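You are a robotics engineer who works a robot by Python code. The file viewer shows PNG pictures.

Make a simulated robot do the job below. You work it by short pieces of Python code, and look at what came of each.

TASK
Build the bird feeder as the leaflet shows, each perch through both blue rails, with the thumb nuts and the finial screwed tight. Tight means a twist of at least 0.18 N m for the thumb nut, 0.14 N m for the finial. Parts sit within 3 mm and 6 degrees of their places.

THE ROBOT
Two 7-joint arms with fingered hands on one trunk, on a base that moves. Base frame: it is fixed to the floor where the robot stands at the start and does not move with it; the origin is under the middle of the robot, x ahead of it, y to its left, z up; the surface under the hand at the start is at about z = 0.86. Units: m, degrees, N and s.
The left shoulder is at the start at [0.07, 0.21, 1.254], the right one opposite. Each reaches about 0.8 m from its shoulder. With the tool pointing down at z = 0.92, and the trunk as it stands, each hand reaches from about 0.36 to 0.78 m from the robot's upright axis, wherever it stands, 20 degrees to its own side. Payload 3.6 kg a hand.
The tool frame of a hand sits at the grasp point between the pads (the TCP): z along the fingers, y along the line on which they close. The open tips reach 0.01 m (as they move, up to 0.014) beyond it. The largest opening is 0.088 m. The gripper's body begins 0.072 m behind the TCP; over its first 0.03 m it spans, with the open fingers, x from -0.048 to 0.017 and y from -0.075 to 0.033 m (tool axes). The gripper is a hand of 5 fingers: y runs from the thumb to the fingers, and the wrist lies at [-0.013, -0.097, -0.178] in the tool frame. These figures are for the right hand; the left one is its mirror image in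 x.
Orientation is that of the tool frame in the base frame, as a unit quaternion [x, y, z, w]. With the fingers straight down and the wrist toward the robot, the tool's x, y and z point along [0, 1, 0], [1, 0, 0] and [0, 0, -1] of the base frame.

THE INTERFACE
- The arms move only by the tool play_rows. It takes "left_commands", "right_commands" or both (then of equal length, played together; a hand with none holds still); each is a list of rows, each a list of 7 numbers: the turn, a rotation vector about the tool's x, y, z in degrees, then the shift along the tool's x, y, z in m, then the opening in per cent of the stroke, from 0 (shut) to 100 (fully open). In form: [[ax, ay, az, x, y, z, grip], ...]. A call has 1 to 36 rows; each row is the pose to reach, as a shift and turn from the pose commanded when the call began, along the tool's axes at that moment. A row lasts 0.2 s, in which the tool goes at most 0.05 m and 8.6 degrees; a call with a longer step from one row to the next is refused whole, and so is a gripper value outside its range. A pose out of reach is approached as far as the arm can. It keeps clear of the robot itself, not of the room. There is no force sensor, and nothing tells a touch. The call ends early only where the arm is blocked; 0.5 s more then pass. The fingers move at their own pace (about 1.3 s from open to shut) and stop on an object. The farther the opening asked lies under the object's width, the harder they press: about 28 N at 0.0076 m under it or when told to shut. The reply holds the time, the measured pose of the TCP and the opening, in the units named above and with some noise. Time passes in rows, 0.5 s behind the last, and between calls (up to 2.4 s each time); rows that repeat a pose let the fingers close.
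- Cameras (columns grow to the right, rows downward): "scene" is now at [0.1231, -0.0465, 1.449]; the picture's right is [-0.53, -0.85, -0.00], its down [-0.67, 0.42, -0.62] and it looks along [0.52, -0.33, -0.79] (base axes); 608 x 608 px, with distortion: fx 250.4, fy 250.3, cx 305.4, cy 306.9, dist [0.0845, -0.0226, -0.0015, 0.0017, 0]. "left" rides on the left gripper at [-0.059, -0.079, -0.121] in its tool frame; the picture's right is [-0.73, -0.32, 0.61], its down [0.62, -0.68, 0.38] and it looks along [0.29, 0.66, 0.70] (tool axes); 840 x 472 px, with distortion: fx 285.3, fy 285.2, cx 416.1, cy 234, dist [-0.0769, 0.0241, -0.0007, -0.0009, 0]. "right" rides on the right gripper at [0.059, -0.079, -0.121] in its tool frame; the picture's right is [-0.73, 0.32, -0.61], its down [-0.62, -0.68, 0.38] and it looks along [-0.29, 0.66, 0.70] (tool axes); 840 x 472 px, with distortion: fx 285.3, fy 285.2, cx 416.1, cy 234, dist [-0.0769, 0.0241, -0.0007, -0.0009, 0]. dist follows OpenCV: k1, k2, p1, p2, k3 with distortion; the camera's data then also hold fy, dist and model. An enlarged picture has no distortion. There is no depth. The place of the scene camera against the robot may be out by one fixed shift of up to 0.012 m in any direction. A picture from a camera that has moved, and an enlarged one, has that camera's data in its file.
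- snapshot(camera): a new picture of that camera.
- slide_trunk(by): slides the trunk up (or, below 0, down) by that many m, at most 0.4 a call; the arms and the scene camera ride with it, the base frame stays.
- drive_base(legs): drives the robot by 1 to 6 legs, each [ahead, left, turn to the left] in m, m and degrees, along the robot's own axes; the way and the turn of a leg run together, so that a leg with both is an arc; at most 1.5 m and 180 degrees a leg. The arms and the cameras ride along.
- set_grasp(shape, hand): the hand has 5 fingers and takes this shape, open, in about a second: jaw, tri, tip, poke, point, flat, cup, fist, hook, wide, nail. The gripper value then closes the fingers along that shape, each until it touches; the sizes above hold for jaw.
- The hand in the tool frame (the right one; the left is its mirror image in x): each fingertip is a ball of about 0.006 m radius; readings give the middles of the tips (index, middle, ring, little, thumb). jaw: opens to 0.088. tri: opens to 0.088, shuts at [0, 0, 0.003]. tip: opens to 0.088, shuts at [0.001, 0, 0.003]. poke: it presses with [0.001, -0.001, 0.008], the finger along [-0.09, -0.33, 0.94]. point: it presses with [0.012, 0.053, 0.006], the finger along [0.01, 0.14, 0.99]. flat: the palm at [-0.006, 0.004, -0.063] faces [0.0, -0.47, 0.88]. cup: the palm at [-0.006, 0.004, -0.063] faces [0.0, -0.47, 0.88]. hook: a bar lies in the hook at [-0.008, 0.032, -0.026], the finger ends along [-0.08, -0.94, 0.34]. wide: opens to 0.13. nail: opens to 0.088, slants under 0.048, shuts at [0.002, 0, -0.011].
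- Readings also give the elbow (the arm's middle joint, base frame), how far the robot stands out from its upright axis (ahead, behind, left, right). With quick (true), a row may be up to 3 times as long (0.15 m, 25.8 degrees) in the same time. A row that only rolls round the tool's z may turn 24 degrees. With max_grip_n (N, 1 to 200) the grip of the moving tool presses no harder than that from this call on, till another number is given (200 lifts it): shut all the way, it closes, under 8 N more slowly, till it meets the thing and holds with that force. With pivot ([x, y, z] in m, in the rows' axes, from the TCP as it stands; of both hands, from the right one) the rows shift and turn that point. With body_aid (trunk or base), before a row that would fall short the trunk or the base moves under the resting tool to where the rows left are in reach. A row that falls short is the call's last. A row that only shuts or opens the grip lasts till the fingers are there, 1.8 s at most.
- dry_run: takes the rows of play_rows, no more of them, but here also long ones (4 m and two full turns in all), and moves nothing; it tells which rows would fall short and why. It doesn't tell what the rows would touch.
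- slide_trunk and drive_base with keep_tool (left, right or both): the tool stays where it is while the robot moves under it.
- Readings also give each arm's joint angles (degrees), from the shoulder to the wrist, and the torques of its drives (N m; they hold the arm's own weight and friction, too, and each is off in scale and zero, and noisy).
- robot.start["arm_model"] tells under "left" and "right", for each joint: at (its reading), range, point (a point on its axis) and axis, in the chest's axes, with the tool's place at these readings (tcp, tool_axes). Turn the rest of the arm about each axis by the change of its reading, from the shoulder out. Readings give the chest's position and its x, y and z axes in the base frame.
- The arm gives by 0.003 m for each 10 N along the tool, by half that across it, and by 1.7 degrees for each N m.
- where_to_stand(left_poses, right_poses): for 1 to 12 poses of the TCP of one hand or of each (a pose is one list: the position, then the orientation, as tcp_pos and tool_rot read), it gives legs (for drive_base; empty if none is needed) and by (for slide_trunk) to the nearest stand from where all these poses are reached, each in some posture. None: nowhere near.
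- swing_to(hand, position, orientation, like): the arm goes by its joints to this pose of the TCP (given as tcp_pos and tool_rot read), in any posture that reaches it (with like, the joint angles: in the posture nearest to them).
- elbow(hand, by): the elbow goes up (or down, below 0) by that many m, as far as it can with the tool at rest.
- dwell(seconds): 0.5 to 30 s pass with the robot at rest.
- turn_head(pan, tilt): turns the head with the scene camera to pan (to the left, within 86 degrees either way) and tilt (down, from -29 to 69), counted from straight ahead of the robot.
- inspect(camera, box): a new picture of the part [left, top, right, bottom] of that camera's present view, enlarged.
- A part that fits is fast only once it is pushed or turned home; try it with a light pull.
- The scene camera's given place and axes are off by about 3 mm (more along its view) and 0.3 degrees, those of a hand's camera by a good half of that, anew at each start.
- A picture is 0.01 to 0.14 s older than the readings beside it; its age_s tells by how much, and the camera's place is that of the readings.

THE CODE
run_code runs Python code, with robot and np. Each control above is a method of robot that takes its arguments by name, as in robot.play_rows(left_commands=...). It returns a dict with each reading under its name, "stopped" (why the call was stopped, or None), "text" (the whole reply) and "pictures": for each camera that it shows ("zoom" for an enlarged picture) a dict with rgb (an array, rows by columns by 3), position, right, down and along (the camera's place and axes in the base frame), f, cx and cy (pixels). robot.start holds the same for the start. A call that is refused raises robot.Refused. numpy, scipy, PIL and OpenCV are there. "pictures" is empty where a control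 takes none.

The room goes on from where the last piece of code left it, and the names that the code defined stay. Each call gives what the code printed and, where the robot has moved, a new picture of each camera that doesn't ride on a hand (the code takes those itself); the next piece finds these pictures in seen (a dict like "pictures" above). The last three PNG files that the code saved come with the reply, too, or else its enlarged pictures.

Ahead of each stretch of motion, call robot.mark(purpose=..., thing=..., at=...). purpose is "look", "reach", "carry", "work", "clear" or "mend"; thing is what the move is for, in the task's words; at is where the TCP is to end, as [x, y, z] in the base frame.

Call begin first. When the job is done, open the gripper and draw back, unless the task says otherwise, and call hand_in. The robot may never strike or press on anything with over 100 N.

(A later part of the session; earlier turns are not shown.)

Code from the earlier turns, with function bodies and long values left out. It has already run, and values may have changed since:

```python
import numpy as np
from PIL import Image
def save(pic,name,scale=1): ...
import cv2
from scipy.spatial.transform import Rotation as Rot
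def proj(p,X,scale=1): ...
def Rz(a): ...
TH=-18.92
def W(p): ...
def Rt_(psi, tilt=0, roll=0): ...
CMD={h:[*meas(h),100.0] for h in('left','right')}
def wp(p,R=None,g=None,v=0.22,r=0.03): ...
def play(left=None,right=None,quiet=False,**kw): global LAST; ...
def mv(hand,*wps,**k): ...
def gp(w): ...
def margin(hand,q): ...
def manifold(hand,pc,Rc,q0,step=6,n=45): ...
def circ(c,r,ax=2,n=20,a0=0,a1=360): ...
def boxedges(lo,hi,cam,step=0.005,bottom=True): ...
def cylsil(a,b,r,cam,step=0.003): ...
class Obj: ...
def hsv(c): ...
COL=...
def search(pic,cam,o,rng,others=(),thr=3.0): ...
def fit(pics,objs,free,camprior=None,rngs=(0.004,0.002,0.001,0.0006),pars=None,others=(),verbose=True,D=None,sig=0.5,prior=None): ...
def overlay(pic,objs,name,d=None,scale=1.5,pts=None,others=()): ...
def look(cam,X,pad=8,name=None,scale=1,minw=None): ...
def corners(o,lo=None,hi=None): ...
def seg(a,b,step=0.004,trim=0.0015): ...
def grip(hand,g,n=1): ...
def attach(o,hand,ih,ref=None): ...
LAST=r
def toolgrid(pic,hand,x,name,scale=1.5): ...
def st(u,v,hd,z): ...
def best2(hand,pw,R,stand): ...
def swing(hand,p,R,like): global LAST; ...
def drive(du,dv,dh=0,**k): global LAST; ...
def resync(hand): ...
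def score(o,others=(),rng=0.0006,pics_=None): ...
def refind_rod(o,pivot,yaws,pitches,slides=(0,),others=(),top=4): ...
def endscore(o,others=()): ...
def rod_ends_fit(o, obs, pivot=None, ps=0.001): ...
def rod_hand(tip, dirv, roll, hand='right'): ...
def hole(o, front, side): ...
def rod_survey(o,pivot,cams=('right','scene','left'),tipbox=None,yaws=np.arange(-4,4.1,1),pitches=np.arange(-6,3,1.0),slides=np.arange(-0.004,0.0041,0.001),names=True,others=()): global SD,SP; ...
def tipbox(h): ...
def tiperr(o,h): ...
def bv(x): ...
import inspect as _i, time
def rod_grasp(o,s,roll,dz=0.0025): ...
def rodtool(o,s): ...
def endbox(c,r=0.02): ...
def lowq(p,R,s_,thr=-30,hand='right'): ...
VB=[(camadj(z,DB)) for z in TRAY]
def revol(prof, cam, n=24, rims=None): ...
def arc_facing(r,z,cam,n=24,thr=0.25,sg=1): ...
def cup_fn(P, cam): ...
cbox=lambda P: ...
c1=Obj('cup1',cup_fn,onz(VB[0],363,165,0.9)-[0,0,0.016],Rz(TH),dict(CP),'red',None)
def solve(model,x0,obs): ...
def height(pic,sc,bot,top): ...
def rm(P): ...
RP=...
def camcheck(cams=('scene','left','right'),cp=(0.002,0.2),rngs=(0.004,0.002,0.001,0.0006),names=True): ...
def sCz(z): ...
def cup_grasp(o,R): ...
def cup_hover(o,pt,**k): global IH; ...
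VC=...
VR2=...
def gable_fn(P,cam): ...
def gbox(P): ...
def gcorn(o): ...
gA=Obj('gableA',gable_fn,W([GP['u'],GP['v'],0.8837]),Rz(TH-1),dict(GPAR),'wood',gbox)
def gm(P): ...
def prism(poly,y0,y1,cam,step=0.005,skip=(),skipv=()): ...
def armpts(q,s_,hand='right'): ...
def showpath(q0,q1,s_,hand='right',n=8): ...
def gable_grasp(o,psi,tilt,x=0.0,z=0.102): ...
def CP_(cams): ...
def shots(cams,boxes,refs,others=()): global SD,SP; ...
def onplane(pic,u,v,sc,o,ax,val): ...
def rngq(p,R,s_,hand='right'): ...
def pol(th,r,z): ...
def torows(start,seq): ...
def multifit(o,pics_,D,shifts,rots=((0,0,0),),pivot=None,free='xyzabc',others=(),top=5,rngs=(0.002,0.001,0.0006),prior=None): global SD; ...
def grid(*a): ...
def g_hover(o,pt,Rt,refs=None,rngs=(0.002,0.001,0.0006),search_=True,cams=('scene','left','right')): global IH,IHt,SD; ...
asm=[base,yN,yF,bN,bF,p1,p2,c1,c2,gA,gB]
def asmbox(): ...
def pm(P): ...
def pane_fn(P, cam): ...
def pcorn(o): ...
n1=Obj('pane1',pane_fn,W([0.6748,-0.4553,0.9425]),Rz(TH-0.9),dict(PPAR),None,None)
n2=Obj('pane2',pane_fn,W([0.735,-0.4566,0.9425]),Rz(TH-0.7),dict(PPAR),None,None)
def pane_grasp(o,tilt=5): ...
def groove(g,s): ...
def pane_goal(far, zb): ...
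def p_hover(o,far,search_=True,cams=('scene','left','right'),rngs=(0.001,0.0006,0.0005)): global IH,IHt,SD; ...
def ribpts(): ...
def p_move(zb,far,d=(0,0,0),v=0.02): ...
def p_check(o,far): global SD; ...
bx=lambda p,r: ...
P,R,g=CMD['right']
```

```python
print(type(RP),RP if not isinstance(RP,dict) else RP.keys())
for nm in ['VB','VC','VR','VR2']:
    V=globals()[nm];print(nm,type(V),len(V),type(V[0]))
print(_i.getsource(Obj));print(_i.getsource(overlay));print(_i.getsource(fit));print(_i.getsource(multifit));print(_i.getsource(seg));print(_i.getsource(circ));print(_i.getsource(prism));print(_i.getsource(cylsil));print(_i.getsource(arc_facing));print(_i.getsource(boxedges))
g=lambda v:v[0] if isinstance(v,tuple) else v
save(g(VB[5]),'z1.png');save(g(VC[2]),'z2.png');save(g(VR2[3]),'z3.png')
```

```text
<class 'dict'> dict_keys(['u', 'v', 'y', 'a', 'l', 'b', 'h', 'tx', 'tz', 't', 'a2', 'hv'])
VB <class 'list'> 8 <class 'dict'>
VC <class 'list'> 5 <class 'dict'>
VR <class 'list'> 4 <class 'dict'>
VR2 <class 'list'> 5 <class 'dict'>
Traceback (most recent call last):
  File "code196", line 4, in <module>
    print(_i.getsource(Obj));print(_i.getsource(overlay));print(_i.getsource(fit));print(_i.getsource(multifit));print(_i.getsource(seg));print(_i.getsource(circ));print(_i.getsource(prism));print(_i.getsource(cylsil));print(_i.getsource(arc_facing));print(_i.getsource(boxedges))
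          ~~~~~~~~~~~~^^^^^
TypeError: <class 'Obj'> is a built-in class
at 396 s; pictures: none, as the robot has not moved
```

```python
print(RP)
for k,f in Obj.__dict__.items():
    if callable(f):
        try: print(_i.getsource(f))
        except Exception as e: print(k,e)
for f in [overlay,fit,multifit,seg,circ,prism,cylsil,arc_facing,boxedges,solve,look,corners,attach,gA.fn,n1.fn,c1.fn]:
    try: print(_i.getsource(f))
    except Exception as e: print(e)
print(VB[5].keys())
save(VB[5],'z1.png');save(VC[2],'z2.png');save(VR2[3],'z3.png')
```

```text
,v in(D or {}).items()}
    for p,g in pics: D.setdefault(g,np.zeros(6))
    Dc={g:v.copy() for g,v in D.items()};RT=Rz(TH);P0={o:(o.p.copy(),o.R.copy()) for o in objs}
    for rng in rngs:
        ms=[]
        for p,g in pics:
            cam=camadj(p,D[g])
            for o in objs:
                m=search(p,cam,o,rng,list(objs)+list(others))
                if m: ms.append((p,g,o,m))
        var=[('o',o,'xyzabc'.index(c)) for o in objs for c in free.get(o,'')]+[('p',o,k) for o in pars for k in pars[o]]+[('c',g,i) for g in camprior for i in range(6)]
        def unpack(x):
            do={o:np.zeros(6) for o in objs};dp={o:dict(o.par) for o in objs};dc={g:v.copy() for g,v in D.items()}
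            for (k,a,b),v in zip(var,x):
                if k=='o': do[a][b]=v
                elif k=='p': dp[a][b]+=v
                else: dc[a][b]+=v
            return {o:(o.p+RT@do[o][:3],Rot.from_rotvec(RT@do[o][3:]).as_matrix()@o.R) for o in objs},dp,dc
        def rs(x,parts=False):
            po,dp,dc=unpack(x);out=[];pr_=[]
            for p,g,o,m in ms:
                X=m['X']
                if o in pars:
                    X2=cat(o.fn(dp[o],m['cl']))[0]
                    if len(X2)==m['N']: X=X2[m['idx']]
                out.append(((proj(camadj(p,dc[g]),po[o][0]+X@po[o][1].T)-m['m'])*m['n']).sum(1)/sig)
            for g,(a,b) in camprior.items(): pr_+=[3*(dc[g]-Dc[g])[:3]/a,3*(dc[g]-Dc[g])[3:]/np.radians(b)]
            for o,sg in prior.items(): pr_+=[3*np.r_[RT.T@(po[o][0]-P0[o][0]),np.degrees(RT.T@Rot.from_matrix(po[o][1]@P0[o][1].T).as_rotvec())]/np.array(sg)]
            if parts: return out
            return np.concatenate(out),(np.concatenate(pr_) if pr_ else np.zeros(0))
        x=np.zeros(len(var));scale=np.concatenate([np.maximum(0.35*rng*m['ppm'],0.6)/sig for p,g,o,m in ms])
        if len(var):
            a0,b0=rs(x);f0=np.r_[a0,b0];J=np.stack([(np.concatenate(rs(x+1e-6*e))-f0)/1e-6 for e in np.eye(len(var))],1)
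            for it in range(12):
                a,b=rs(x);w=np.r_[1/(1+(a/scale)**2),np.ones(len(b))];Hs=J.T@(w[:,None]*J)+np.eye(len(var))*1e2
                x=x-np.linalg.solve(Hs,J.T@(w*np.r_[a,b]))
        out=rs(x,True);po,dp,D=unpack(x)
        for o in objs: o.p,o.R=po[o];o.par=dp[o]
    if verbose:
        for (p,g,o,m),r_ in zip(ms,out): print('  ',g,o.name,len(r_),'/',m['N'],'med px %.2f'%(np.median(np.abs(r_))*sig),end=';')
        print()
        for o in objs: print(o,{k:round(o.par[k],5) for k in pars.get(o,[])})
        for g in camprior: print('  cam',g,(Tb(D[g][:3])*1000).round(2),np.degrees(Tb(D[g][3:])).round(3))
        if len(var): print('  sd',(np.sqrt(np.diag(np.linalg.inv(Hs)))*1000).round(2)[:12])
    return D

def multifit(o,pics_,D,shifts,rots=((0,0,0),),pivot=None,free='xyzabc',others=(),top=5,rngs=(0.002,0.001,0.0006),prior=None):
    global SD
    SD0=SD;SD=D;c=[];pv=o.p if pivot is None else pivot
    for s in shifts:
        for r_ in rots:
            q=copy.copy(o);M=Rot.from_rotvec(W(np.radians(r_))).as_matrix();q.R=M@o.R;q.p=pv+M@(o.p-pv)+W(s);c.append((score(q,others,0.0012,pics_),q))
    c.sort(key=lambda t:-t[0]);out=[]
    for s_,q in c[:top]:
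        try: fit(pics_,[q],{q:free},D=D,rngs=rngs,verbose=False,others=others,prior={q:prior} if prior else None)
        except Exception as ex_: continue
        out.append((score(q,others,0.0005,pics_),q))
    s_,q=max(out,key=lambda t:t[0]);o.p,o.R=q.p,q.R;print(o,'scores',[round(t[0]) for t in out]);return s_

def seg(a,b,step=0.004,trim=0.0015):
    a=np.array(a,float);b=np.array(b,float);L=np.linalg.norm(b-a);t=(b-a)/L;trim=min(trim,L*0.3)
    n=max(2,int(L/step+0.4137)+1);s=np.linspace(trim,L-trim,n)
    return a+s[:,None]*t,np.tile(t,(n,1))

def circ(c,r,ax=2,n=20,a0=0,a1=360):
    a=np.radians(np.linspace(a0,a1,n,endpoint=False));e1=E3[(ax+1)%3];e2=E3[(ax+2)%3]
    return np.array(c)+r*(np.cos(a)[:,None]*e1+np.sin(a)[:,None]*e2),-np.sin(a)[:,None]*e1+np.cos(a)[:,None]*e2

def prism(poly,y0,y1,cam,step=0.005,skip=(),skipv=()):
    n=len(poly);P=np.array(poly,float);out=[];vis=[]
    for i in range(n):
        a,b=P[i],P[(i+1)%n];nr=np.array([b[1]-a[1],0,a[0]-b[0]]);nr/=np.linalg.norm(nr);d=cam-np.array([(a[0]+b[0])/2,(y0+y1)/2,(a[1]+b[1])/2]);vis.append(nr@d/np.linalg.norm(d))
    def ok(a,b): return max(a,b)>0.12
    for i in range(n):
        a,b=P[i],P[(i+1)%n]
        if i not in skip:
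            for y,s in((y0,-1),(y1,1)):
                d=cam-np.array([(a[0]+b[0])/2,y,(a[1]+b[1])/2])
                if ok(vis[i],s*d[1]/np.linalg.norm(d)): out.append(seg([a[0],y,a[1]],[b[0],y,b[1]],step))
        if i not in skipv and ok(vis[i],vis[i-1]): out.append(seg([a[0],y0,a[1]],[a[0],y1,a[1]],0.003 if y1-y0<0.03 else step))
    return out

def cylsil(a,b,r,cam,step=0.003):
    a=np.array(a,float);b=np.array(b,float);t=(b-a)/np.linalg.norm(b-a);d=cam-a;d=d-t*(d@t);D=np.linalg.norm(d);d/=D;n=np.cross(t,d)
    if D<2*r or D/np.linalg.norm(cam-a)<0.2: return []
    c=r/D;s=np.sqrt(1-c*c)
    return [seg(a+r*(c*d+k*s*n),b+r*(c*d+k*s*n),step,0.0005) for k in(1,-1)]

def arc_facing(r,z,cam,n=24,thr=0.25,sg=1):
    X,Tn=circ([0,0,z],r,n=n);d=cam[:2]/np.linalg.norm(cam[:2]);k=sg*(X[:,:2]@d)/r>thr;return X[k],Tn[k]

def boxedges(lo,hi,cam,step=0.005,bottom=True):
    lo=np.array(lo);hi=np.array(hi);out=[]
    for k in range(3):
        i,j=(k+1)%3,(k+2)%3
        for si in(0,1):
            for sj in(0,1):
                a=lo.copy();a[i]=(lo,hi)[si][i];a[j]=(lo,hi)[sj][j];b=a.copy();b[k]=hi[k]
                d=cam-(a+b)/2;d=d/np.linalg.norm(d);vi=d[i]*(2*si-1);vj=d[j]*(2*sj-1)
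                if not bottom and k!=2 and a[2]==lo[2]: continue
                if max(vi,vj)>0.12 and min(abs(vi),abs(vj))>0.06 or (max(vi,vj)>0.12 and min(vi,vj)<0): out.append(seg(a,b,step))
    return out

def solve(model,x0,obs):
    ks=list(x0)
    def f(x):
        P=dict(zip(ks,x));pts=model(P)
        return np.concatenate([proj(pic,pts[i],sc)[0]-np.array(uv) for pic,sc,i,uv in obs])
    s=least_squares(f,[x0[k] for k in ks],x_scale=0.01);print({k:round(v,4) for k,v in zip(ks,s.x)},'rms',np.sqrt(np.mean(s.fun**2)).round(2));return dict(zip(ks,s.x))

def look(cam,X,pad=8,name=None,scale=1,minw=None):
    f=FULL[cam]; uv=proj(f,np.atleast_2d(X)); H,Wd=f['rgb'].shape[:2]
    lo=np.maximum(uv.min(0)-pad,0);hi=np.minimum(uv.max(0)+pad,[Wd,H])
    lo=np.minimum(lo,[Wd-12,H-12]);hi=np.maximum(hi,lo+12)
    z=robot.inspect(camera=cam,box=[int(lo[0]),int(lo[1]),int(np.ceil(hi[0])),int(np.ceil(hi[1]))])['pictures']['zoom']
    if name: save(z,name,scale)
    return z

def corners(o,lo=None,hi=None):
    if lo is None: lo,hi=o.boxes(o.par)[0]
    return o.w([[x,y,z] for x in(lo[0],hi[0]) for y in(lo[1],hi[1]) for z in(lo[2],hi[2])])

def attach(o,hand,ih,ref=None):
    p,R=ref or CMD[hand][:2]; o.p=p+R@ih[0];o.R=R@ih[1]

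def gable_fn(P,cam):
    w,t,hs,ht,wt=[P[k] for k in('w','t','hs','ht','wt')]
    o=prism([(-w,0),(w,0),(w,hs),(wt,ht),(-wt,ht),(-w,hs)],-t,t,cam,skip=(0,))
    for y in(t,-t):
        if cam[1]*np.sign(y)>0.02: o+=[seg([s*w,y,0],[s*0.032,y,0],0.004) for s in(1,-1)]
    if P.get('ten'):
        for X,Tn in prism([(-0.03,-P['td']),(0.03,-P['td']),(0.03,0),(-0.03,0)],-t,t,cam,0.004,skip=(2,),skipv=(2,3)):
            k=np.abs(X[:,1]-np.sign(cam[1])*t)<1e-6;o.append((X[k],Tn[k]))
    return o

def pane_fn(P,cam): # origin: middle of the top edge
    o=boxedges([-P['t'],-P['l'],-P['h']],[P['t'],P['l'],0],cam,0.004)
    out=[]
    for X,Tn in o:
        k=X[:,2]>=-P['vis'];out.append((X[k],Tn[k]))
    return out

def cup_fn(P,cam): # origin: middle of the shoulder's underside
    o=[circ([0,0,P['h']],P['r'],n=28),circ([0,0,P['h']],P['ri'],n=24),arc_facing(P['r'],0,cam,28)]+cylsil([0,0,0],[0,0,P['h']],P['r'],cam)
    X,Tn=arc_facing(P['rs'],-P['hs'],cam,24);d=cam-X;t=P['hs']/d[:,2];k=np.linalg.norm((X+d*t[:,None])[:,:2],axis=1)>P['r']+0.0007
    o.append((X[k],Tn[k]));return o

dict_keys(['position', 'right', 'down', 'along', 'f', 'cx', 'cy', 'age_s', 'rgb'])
at 396 s; pictures: z1.png, z2.png, z3.png
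```

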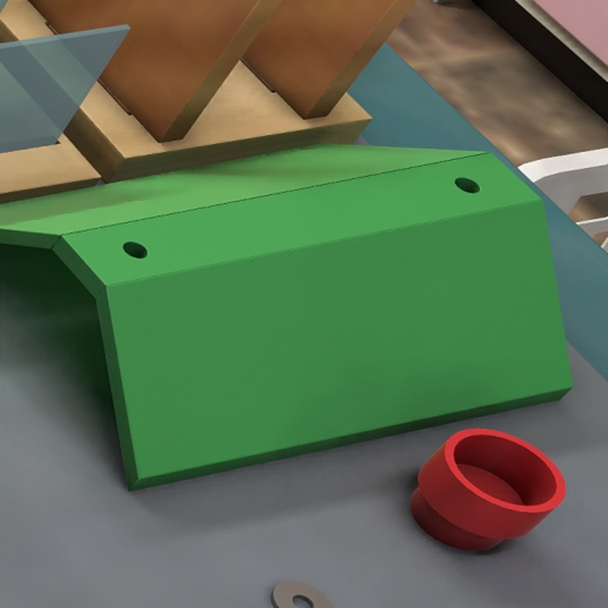

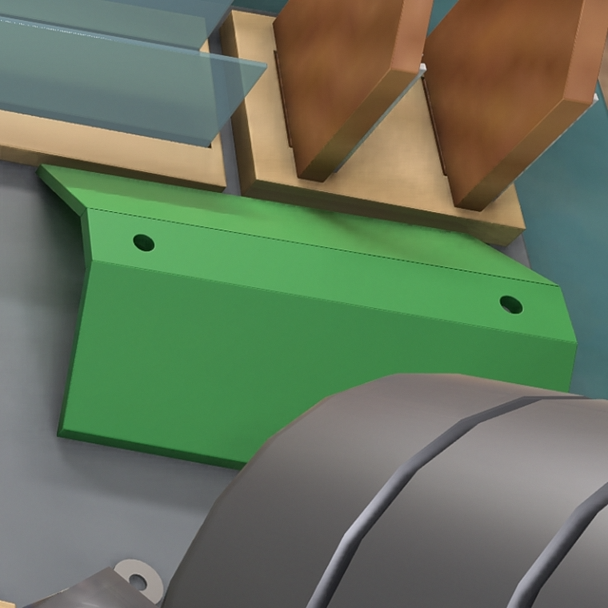

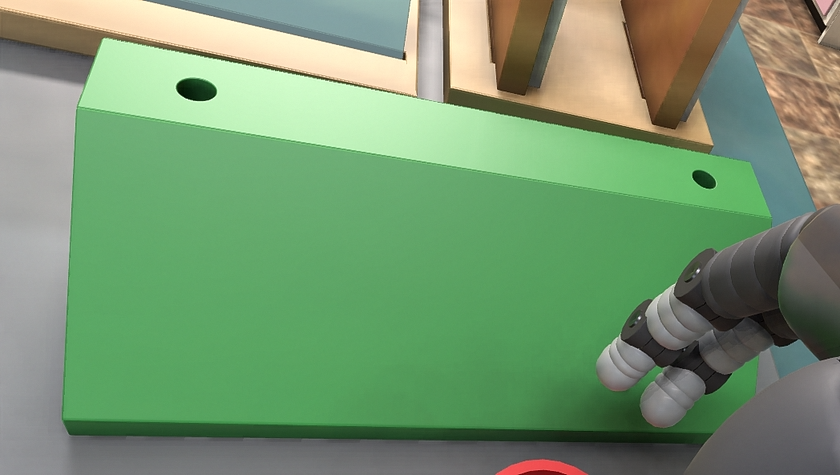

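```python
print({k:round(v,4) for k,v in RP.items()})
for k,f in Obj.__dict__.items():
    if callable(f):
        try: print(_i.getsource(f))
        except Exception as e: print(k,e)
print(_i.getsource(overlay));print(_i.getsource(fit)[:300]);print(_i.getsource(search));print(gA.par,gA.col,n1.col,gA.boxes(gA.par));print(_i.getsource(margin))
```

```text
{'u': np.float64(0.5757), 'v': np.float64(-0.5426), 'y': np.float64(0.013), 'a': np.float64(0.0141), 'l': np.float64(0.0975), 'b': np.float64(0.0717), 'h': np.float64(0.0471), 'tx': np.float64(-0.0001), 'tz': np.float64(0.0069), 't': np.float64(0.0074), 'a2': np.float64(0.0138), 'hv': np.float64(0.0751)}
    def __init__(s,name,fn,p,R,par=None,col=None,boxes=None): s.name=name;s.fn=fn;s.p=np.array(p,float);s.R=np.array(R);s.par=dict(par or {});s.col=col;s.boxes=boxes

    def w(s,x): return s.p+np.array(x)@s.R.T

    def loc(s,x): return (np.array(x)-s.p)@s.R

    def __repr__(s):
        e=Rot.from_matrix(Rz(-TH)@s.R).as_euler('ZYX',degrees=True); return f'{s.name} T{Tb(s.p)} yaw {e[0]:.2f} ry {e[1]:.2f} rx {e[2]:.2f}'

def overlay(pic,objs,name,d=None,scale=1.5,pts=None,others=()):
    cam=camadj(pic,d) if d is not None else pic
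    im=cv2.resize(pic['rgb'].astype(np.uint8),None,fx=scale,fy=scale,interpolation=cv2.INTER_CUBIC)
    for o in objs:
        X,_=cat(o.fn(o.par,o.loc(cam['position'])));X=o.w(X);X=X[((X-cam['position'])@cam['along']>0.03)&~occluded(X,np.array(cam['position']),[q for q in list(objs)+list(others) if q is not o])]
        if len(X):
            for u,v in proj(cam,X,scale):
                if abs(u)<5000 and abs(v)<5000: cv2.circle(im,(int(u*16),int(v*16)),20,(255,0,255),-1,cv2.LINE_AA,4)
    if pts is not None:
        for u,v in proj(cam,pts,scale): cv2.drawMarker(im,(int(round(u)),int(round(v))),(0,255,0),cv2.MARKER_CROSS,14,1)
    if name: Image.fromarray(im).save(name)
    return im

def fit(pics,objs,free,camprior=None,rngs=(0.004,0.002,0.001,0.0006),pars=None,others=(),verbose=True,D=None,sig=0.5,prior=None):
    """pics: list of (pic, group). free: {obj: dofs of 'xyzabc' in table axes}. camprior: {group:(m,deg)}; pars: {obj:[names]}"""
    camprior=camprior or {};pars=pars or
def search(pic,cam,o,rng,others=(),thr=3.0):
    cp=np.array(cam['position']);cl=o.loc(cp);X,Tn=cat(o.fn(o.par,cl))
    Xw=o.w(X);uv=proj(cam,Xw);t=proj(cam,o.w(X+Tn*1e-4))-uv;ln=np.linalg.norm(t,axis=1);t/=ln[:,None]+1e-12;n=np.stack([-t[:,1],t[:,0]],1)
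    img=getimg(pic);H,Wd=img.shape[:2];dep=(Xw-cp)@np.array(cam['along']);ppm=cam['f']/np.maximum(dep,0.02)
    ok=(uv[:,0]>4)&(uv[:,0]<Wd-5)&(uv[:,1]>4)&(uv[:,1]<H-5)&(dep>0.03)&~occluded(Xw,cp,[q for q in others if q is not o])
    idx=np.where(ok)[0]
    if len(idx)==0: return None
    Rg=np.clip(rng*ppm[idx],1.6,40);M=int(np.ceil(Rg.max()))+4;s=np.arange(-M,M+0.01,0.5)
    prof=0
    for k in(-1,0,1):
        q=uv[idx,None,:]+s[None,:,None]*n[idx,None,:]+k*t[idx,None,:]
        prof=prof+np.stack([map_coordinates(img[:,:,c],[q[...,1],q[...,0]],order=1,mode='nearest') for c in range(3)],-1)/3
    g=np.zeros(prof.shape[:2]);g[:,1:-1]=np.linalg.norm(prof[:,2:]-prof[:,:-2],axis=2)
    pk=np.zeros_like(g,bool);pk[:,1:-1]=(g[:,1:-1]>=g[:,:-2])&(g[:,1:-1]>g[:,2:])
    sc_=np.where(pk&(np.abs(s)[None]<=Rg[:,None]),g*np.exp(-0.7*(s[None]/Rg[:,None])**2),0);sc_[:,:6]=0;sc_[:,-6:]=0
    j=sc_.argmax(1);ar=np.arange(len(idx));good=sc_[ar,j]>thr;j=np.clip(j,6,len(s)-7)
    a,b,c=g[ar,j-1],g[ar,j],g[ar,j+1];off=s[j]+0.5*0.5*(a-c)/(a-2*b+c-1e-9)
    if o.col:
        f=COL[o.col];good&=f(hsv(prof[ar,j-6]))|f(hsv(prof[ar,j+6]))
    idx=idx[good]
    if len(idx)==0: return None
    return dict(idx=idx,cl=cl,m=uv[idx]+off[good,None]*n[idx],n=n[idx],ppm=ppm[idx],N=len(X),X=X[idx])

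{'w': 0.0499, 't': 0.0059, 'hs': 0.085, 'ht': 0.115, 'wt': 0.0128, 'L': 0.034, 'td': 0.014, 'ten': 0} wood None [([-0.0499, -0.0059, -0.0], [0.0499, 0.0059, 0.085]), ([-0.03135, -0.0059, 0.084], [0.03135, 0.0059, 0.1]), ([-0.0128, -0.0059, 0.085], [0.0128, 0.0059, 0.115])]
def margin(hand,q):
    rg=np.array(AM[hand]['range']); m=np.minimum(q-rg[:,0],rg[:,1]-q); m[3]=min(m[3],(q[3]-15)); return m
at 396 s; pictures: none, as the robot has not moved
```

```python
print(COL.keys());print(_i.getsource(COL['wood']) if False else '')
def roof_fn(P,cam): # origin: middle of the ridge top; y along the ridge
    a,b,h,t,tz,l,a2,tx=[P[k] for k in('a','b','h','t','tz','l','a2','tx')]
    poly=[(-b-tx,-h-tz),(-a2,-t),(a2,-t),(b+tx,-h-tz),(b,-h),(a,0),(-a,0),(-b,-h)]
    out=prism(poly,-l,l,cam,0.005,skipv=(1,2))
    res=[]
    for X,Tn in out:
        # hide what lies behind the shell itself
        d=cam-X;ok=np.ones(len(X),bool)
        for (x0,z0),(x1,z1) in (((b,-h),(a,0)),((a,0),(-a,0)),((-a,0),(-b,-h))):
            n=np.array([z1-z0,0,x0-x1]);n/=np.linalg.norm(n);den=d@n;s=((np.array([x0,0,z0])-X)@n)/np.where(np.abs(den)<1e-9,1e-9,den);Q=X+s[:,None]*d
            ok&=~((s*np.linalg.norm(d,axis=1)>0.001)&(s<1)&(np.abs(Q[:,1])<l-1e-4)&(Q[:,0]>min(x0,x1))&(Q[:,0]<max(x0,x1)))
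        res.append((X[ok],Tn[ok]))
    res+=[circ([0,s*P['hv'],0],P['rh'],n=14) for s in(1,-1)]
    return res
def roof_boxes(P):
    bx=[([-P['a'],-P['l'],-P['t']],[P['a'],P['l'],0])];n=8
    for i in range(n):
        x0=P['a']+(P['b']-P['a'])*i/n;x1=P['a']+(P['b']-P['a'])*(i+1)/n;z0=-P['h']*i/n;z1=-P['h']*(i+1)/n
        for s in(1,-1): bx.append(([min(s*x0,s*x1),-P['l'],z1-P['t']],[max(s*x0,s*x1),P['l'],z0]))
    return bx
COL['green']=lambda c:(c[...,0]>80)&(c[...,0]<160)&(c[...,1]>0.25)
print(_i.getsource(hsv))
roof=Obj('roof',roof_fn,W([RP['u'],RP['v'],0.9237]),Rz(TH+0.7),dict(a=0.0141,b=0.0717,h=0.0471,t=0.0072,tz=0.0069,l=0.0975,a2=0.0138,tx=0.0,hv=0.0751,rh=0.0037),None,roof_boxes)
pics_=[(VB[5],'a'),(VC[2],'b'),(VR2[3],'c')]
D=fit(pics_,[roof],{roof:'xyc'},{'a':(0.0005,0.1),'b':(0.0005,0.1),'c':(0.0005,0.1)},rngs=(0.002,0.001,0.0006))
D=fit(pics_,[roof],{roof:'xyzc'},{'a':(0.0005,0.1),'b':(0.0005,0.1),'c':(0.0005,0.1)},D=D,rngs=(0.001,0.0006,0.0005),pars={roof:['a','b','h','t','tz','l','hv','rh','tx']})
for j,(p,c) in enumerate(pics_): overlay(p,[roof],f'z{j+1}.png',D[c],scale=1.5)
```

```text
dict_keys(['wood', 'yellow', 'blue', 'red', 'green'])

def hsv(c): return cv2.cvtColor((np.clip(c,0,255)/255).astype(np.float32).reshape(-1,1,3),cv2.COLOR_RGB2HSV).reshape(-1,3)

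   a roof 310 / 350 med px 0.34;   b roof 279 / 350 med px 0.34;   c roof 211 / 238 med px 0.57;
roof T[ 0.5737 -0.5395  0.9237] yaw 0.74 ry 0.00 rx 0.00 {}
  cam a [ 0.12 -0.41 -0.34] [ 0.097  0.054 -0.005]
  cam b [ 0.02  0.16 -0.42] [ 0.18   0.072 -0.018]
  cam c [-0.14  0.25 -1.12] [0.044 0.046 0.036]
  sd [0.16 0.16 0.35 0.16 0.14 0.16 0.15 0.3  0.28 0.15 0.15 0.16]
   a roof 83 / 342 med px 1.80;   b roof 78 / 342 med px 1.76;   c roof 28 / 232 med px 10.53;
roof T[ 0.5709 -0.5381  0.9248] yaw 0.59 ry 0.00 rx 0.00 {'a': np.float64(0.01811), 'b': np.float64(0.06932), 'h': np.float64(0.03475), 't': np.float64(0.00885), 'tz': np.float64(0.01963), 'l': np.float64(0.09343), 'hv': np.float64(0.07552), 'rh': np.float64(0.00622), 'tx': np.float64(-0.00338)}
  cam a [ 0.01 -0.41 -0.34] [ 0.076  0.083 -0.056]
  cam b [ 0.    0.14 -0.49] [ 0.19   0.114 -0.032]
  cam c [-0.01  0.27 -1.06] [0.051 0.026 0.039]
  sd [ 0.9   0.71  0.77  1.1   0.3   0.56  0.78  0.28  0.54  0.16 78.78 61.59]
at 396 s; pictures: z1.png, z2.png, z3.png
```

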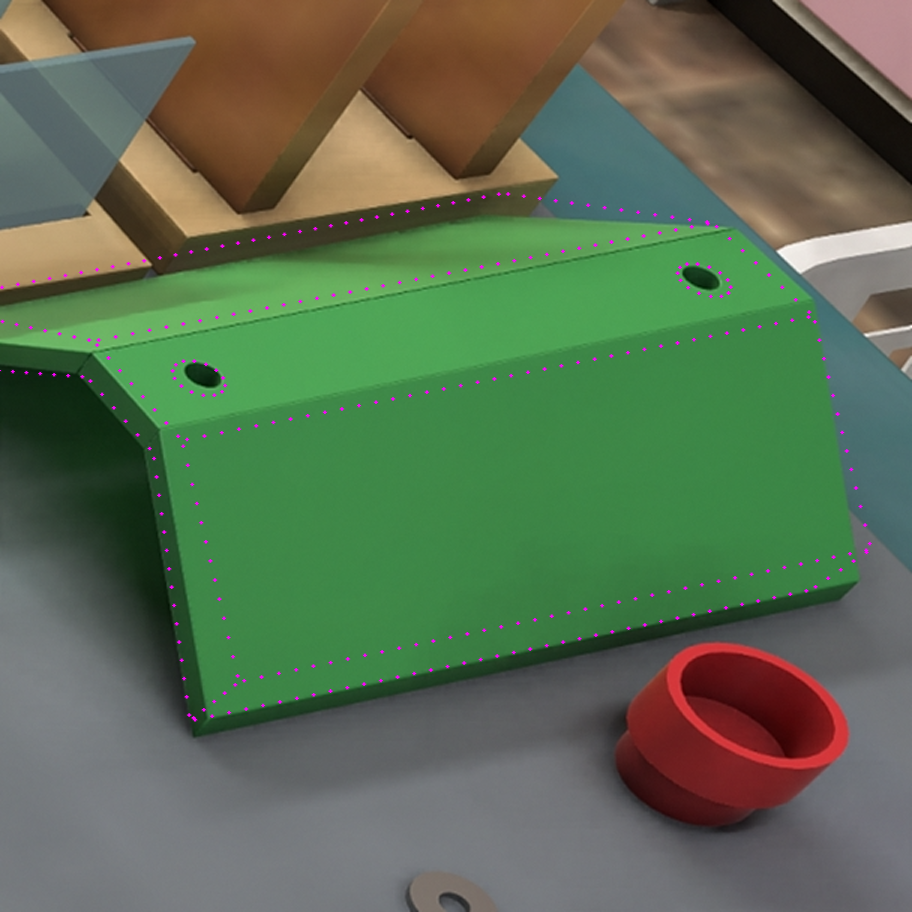

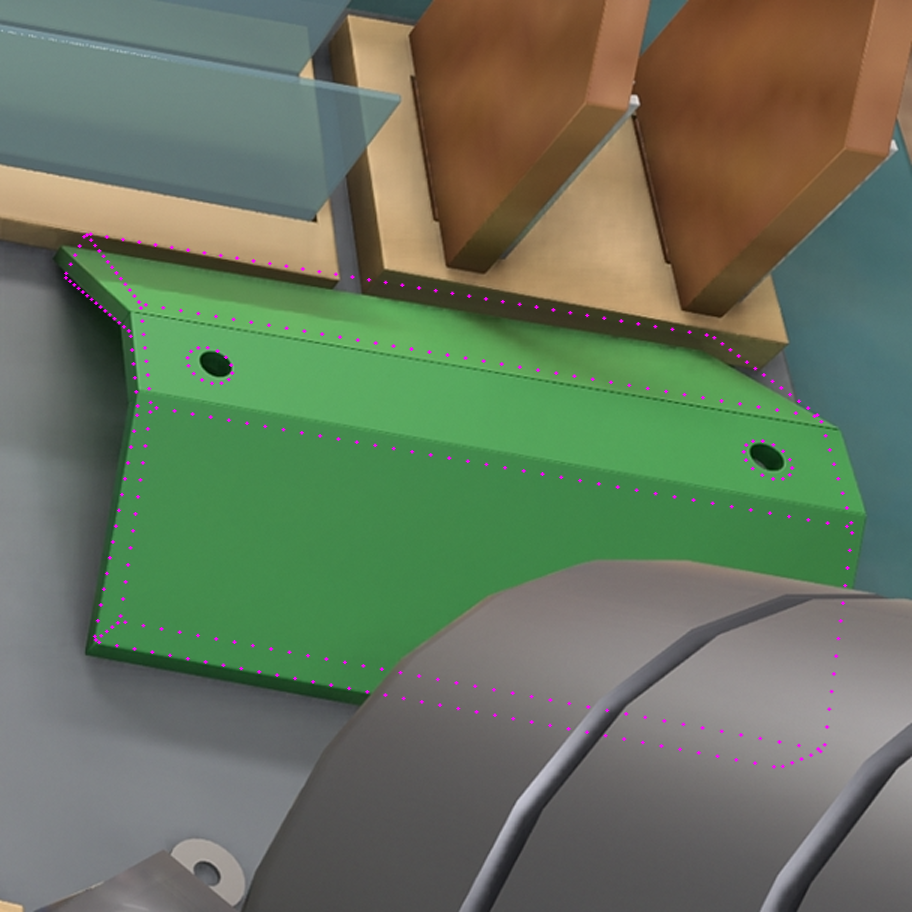

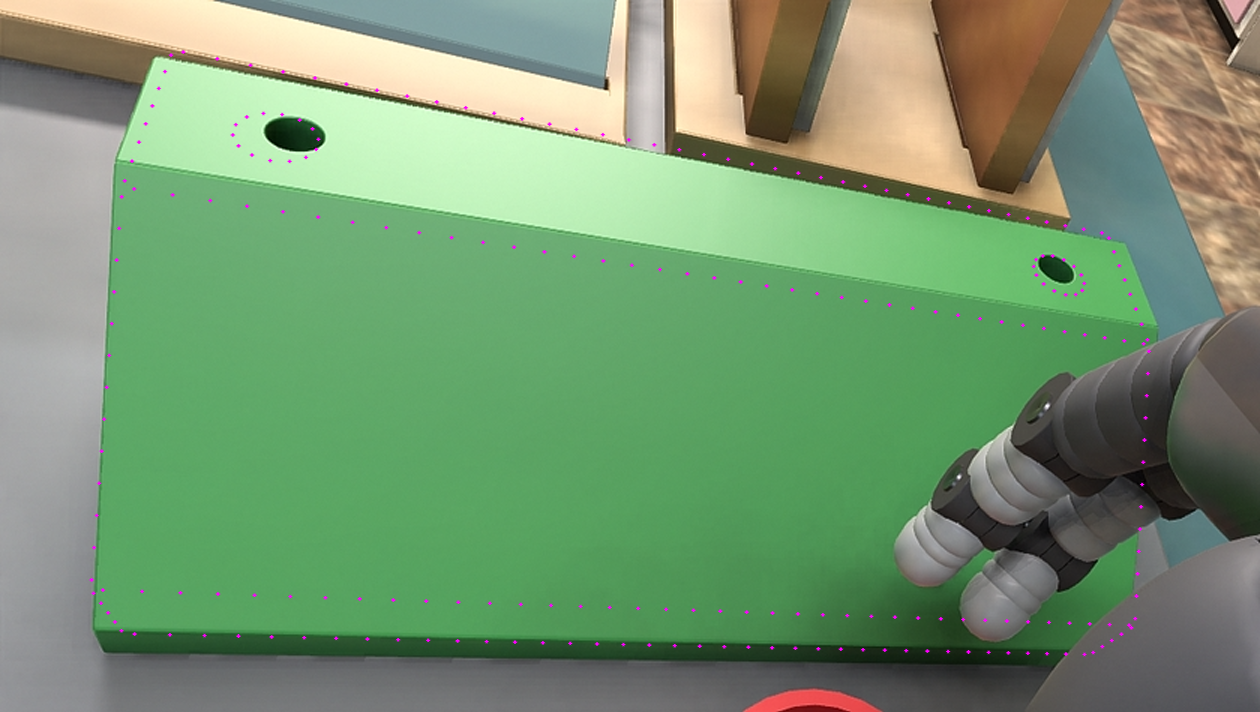

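```python
RN=dict(a=0.0141,b=0.0717,h=0.0471,t=0.0072,tz=0.0069,l=0.0975,a2=0.0138,tx=0.0,hv=0.0751,rh=0.0037)
def _roofsegs(P,cam):
    a,b,h,t,tz,l,a2,tx=[P[k] for k in('a','b','h','t','tz','l','a2','tx')]
    return np.array([(-b-tx,-h-tz),(-a2,-t),(a2,-t),(b+tx,-h-tz),(b,-h),(a,0),(-a,0),(-b,-h)]),l
def roof_fn(P,cam):
    p0,l0=_roofsegs(RN,cam);p1,l1=_roofsegs(P,cam);n=8;res=[];vis=[]
    for i in range(n):
        a,b=p0[i],p0[(i+1)%n];nr=np.array([b[1]-a[1],0,a[0]-b[0]]);nr/=np.linalg.norm(nr);d=cam-np.array([(a[0]+b[0])/2,0,(a[1]+b[1])/2]);vis.append(nr@d/np.linalg.norm(d))
    def add(A0,B0,A1,B1,step):
        X,Tn=seg(A0,B0,step);A0,B0,A1,B1=map(np.array,(A0,B0,A1,B1));s_=(X-A0)@(B0-A0)/np.sum((B0-A0)**2)
        d=cam-X;ok=np.ones(len(X),bool)
        for (x0,z0),(x1,z1) in ((p0[4],p0[5]),(p0[5],p0[6]),(p0[6],p0[7]),(p0[3],p0[4]),(p0[7],p0[0])):
            nn=np.array([z1-z0,0,x0-x1]);nn/=np.linalg.norm(nn);den=d@nn;s=((np.array([x0,0,z0])-X)@nn)/np.where(np.abs(den)<1e-9,1e-9,den);Q=X+s[:,None]*d
            w_=((Q[:,0]-x0)*(x1-x0)+(Q[:,2]-z0)*(z1-z0))/((x1-x0)**2+(z1-z0)**2)
            ok&=~((s*np.linalg.norm(d,axis=1)>0.001)&(s<1)&(np.abs(Q[:,1])<l0-1e-4)&(w_>0)&(w_<1))
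        res.append(((A1+s_[:,None]*(B1-A1))[ok],Tn[ok]))
    for i in range(n):
        j=(i+1)%n
        for s in(1,-1):
            d=cam-np.array([(p0[i][0]+p0[j][0])/2,s*l0,(p0[i][1]+p0[j][1])/2]);e=s*d[1]/np.linalg.norm(d)
            if (i>2 and vis[i]>0.12 and (e>0.1 or e<0)) or e>0.12: add([p0[i][0],s*l0,p0[i][1]],[p0[j][0],s*l0,p0[j][1]],[p1[i][0],s*l1,p1[i][1]],[p1[j][0],s*l1,p1[j][1]],0.004)
        if i not in(1,2) and max(vis[i] if i>2 else -1,vis[i-1] if i!=3 else -1)>0.12: add([p0[i][0],-l0,p0[i][1]],[p0[i][0],l0,p0[i][1]],[p1[i][0],-l1,p1[i][1]],[p1[i][0],l1,p1[i][1]],0.006)
    if cam[2]>0.01: res+=[circ([0,s*P['hv'],0],P['rh'],n=14) for s in(1,-1)]
    return res
roof=Obj('roof',roof_fn,W([0.5737,-0.5395,0.9237]),Rz(TH+0.74),RN,None,roof_boxes)
D=fit(pics_,[roof],{roof:'xyc'},{'a':(0.0005,0.1),'b':(0.0005,0.1),'c':(0.0005,0.1)},rngs=(0.002,0.001,0.0006),verbose=False)
D=fit(pics_,[roof],{roof:'xyzc'},{'a':(0.001,0.1),'b':(0.001,0.1),'c':(0.001,0.1)},D=D,rngs=(0.001,0.0006,0.0005),pars={roof:['a','b','h','t','tz','l','rh','tx','a2']})
for j,(p,c) in enumerate(pics_): overlay(p,[roof],f'z{j+1}.png',D[c],scale=1.5)
```

```text
a roof 308 / 346 med px 0.16;   b roof 167 / 346 med px 0.20;   c roof 200 / 222 med px 0.23;
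roof T[ 0.575  -0.5404  0.9237] yaw 0.76 ry 0.00 rx 0.00 {'a': np.float64(0.01388), 'b': np.float64(0.07203), 'h': np.float64(0.04718), 't': np.float64(0.00739), 'tz': np.float64(0.00755), 'l': np.float64(0.09778), 'rh': np.float64(0.00443), 'tx': np.float64(8e-05), 'a2': np.float64(0.01367)}
  cam a [-0.35  0.45 -0.17] [ 0.073 -0.019 -0.004]
  cam b [ 0.06 -0.13 -0.28] [ 0.043  0.027 -0.048]
  cam c [ 0.29 -0.32 -0.89] [ 0.004 -0.007  0.015]
  sd [0.29 0.29 0.31 0.41 0.02 0.04 0.04 0.09 0.1  0.05 0.03 0.06]
at 396 s; pictures: z1.png, z2.png, z3.png
```

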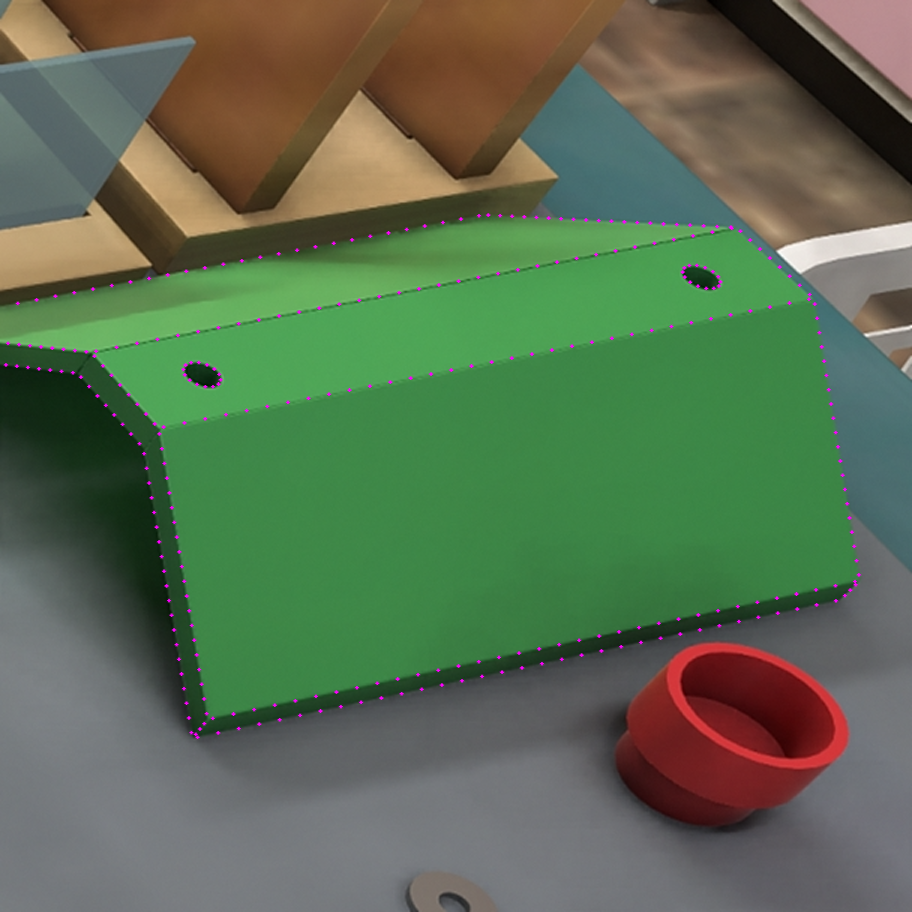

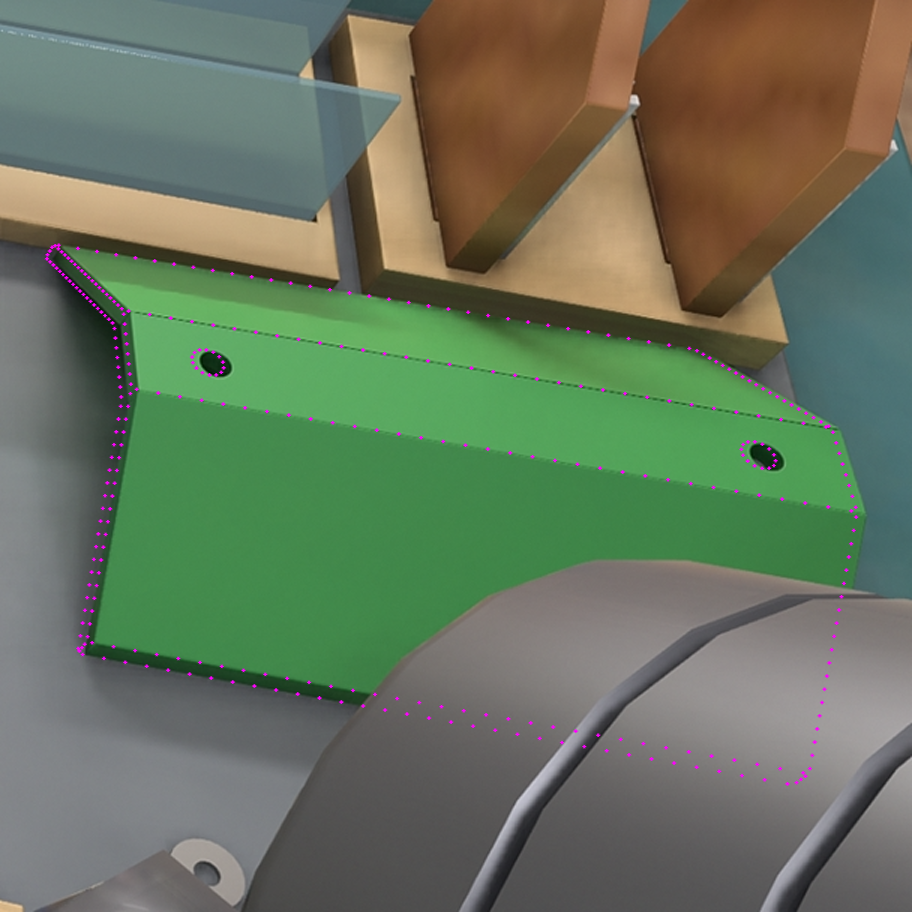

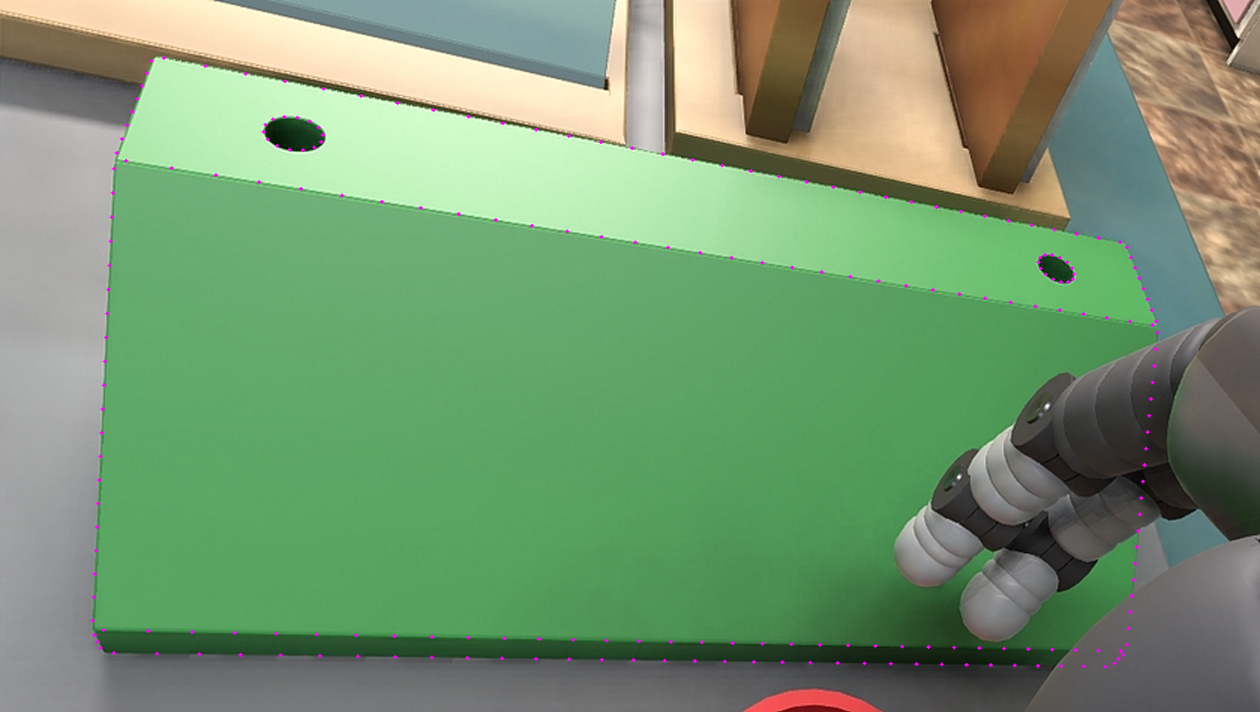

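```python
RN.update(roof.par);roof.par=dict(RN)
def Rend(hand,gam,beta=0,rho=0,Rr=None):
    s=1 if hand=='right' else -1
    z=np.array([0,s,0.]);y=np.array([0,0,-1.]);M=np.array([np.cross(y,z),y,z]).T
    M=Rot.from_euler('z',-s*gam,degrees=True).as_matrix()@M@Rot.from_euler('x',-beta,degrees=True).as_matrix()@Rot.from_euler('z',s*rho,degrees=True).as_matrix()
    return (Rz(TH) if Rr is None else Rr)@M
print(Rz(-TH)@Rend('right',20,10))
def allq(hand,p,R,s_):
    x,y,hd,cz=s_;Rb_=Rz(hd);pc=Rb_.T@(p-np.array([x,y,cz]));Rc=Rb_.T@R;Q=[]
    for sd in [[10,20,0,90,10,-60,10],[70,20,-110,80,40,-50,80],[-30,40,40,90,60,-50,-30],[30,40,-30,80,-90,-30,0],[30,40,-30,80,120,30,0],[30,40,-30,80,-90,40,90],[30,40,-30,80,90,-40,-120]]:
        Q+=list(manifold(hand,pc,Rc,sd))
    return np.array(Q)
for uu in (0.46,0.555):
  for cz in (1.25,1.33):
    for gam in (0,20,40):
        s_=st(0,0,0,cz);Q=allq('right',W([uu,-0.093,0.92]),Rend('right',gam,5),s_)
        if len(Q)==0: print(uu,cz,gam,'none');continue
        m=np.array([margin('right',q).min() for q in Q]);out=[]
        for sg in(-1,1):
            k=np.where(Q[:,5]*sg>0)[0]
            if len(k): i=k[m[k].argmax()];out.append((Q[i].round(0).tolist(),round(m[i])))
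        print(uu,cz,gam,out)
```

```text
[[ 0.9397 -0.0594  0.3368]
 [-0.342  -0.1632  0.9254]
 [ 0.     -0.9848 -0.1736]]
0.46 1.25 0 [([64.0, 54.0, -95.0, 97.0, 122.0, -39.0, 104.0], 42), ([70.0, 53.0, -103.0, 97.0, -52.0, 36.0, -80.0], 44)]
0.46 1.25 20 [([18.0, 48.0, -40.0, 110.0, 76.0, -50.0, 141.0], 31), ([22.0, 50.0, -45.0, 110.0, -103.0, 46.0, -38.0], 34)]
0.46 1.25 40 [([50.0, 59.0, -89.0, 120.0, 29.0, -28.0, -146.0], 24), ([1.0, 35.0, -25.0, 120.0, -135.0, 56.0, -16.0], 24)]
0.46 1.33 0 [([51.0, 47.0, -89.0, 83.0, 123.0, -40.0, 93.0], 41), ([58.0, 46.0, -100.0, 83.0, -47.0, 35.0, -92.0], 46)]
0.46 1.33 20 [([55.0, 51.0, -100.0, 97.0, 106.0, -14.0, 126.0], 46), ([28.0, 49.0, -63.0, 97.0, -94.0, 32.0, -50.0], 47)]
0.46 1.33 40 [([46.0, 52.0, -95.0, 106.0, 12.0, -19.0, -134.0], 38), ([-1.0, 31.0, -27.0, 106.0, -134.0, 45.0, -27.0], 30)]
0.555 1.25 0 [([68.0, 39.0, -94.0, 69.0, 134.0, -51.0, 93.0], 30), ([77.0, 38.0, -111.0, 69.0, -30.0, 46.0, -95.0], 35)]
0.555 1.25 20 [([66.0, 47.0, -95.0, 87.0, 116.0, -29.0, 124.0], 48), ([64.0, 47.0, -93.0, 87.0, -66.0, 30.0, -55.0], 51)]
0.555 1.25 40 [([78.0, 46.0, -115.0, 100.0, 40.0, -13.0, -140.0], 32), ([43.0, 47.0, -68.0, 100.0, -121.0, 33.0, -1.0], 43)]
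0.555 1.33 0 [([58.0, 31.0, -90.0, 52.0, 135.0, -53.0, 81.0], 28), ([68.0, 29.0, -114.0, 52.0, -20.0, 48.0, -109.0], 33)]
0.555 1.33 20 [([49.0, 40.0, -81.0, 73.0, 114.0, -32.0, 111.0], 49), ([56.0, 40.0, -94.0, 73.0, -53.0, 27.0, -75.0], 53)]
0.555 1.33 40 [([64.0, 41.0, -110.0, 87.0, 29.0, -7.0, -136.0], 36), ([37.0, 41.0, -69.0, 87.0, -118.0, 25.0, -13.0], 46)]
at 396 s; pictures: none, as the robot has not moved
```

```python
def okq(hand,p,R,s_):
    x,y,hd,cz=s_;Rb_=Rz(hd);pc=Rb_.T@(p-np.array([x,y,cz]));Rc=Rb_.T@R;Q=[]
    for sd in [[10,20,0,90,10,-60,10],[70,20,-110,80,40,-50,80],[-30,40,40,90,60,-50,-30],[50,40,-80,80,110,-30,110]]:
        Q+=[q for q in manifold(hand,pc,Rc,sd,step=8,n=30) if q[5]<15 and q[1]<95]
        if Q and max(margin(hand,q).min() for q in Q)>15: break
    if not Q: return None,-1
    m=[margin(hand,q).min() for q in Q];i=int(np.argmax(m));return Q[i],m[i]
import time;t0=time.time()
for (v,hd,cz) in ((0.05,0,1.26),(0.11,0,1.26),(0.05,0,1.33),(0.11,0,1.33)):
    s_=st(0.02,v,hd,cz);print('stand',v,hd,cz)
    print('  picks',[round(okq('right',W(p),Rt_(ps),s_)[1]) for p,ps in (([0.73,-0.24,0.89],0),([0.70,-0.197,0.88],0),([0.442,-0.471,0.875],-30),([0.665,-0.27,0.877],0))])
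    for vv in(0.188,0.037):
        print('  stud',vv,[(ps,round(okq('right',W([0.4835,vv,1.03]),Rt_(ps),s_)[1])) for ps in range(-90,181,30)])
    print('  roof',[round(okq(h,W([0.4835,0.1128+s*0.093,z]),Rend(h,5,5),s_)[1]) for h,s in(('left',1),('right',-1)) for z in(1.0,1.1)],time.time()-t0)
```

```text
stand 0.05 0 1.26
  picks [22, 41, 45, 48]
  stud 0.188 [(-90, -1), (-60, -1), (-30, 1), (0, 13), (30, 25), (60, 33), (90, 32), (120, 23), (150, 0), (180, -1)]
  stud 0.037 [(-90, 3), (-60, 9), (-30, 14), (0, 19), (30, 24), (60, 31), (90, 39), (120, 23), (150, 7), (180, -1)]
  roof [37, 32, 36, 29] 4.092756748199463
stand 0.11 0 1.26
  picks [6, 36, 56, 42]
  stud 0.188 [(-90, -1), (-60, 0), (-30, 9), (0, 19), (30, 29), (60, 39), (90, 39), (120, 24), (150, 5), (180, -1)]
  stud 0.037 [(-90, 4), (-60, 9), (-30, 12), (0, 17), (30, 20), (60, 28), (90, 35), (120, 21), (150, 7), (180, -1)]
  roof [36, 30, 36, 30] 8.17506456375122
stand 0.05 0 1.33
  picks [-1, 22, 52, 34]
  stud 0.188 [(-90, -1), (-60, -1), (-30, 0), (0, 12), (30, 25), (60, 33), (90, 32), (120, 23), (150, 1), (180, -1)]
  stud 0.037 [(-90, 4), (-60, 9), (-30, 11), (0, 16), (30, 28), (60, 35), (90, 40), (120, 26), (150, 10), (180, -1)]
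  roof [39, 36, 44, 33] 13.004683256149292
stand 0.11 0 1.33
  picks [-1, 14, 60, 23]
  stud 0.188 [(-90, -1), (-60, -1), (-30, 8), (0, 18), (30, 27), (60, 39), (90, 41), (120, 27), (150, 8), (180, -1)]
  stud 0.037 [(-90, 4), (-60, 7), (-30, 10), (0, 17), (30, 24), (60, 32), (90, 40), (120, 25), (150, 11), (180, 0)]
  roof [45, 34, 45, 34] 17.602749586105347
at 396 s; pictures: none, as the robot has not moved
```

```python
p0=robot.start['pictures']['scene']
ang=np.radians(np.arange(0,360,10));ring=np.array([W([0.01+0.29*np.cos(a),-0.52+0.29*np.sin(a),0.0]) for a in ang])
im=cv2.resize(p0['rgb'].astype(np.uint8),None,fx=1.6,fy=1.6,interpolation=cv2.INTER_CUBIC)
for pts,col in((ring,(255,0,255)),(ring+[0,0,0.4],(0,255,255))):
    k=(pts-p0['position'])@p0['along']>0.1
    for u,v in proj(p0,pts[k],1.6): cv2.circle(im,(int(u),int(v)),3,col,-1)
Image.fromarray(im).save('z1.png')
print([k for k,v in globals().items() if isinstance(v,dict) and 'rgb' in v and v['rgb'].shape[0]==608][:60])
```

```text
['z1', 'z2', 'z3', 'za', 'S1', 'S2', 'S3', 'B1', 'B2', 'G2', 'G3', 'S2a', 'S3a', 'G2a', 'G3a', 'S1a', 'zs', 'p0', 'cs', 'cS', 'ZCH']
at 396 s; pictures: z1.png
```

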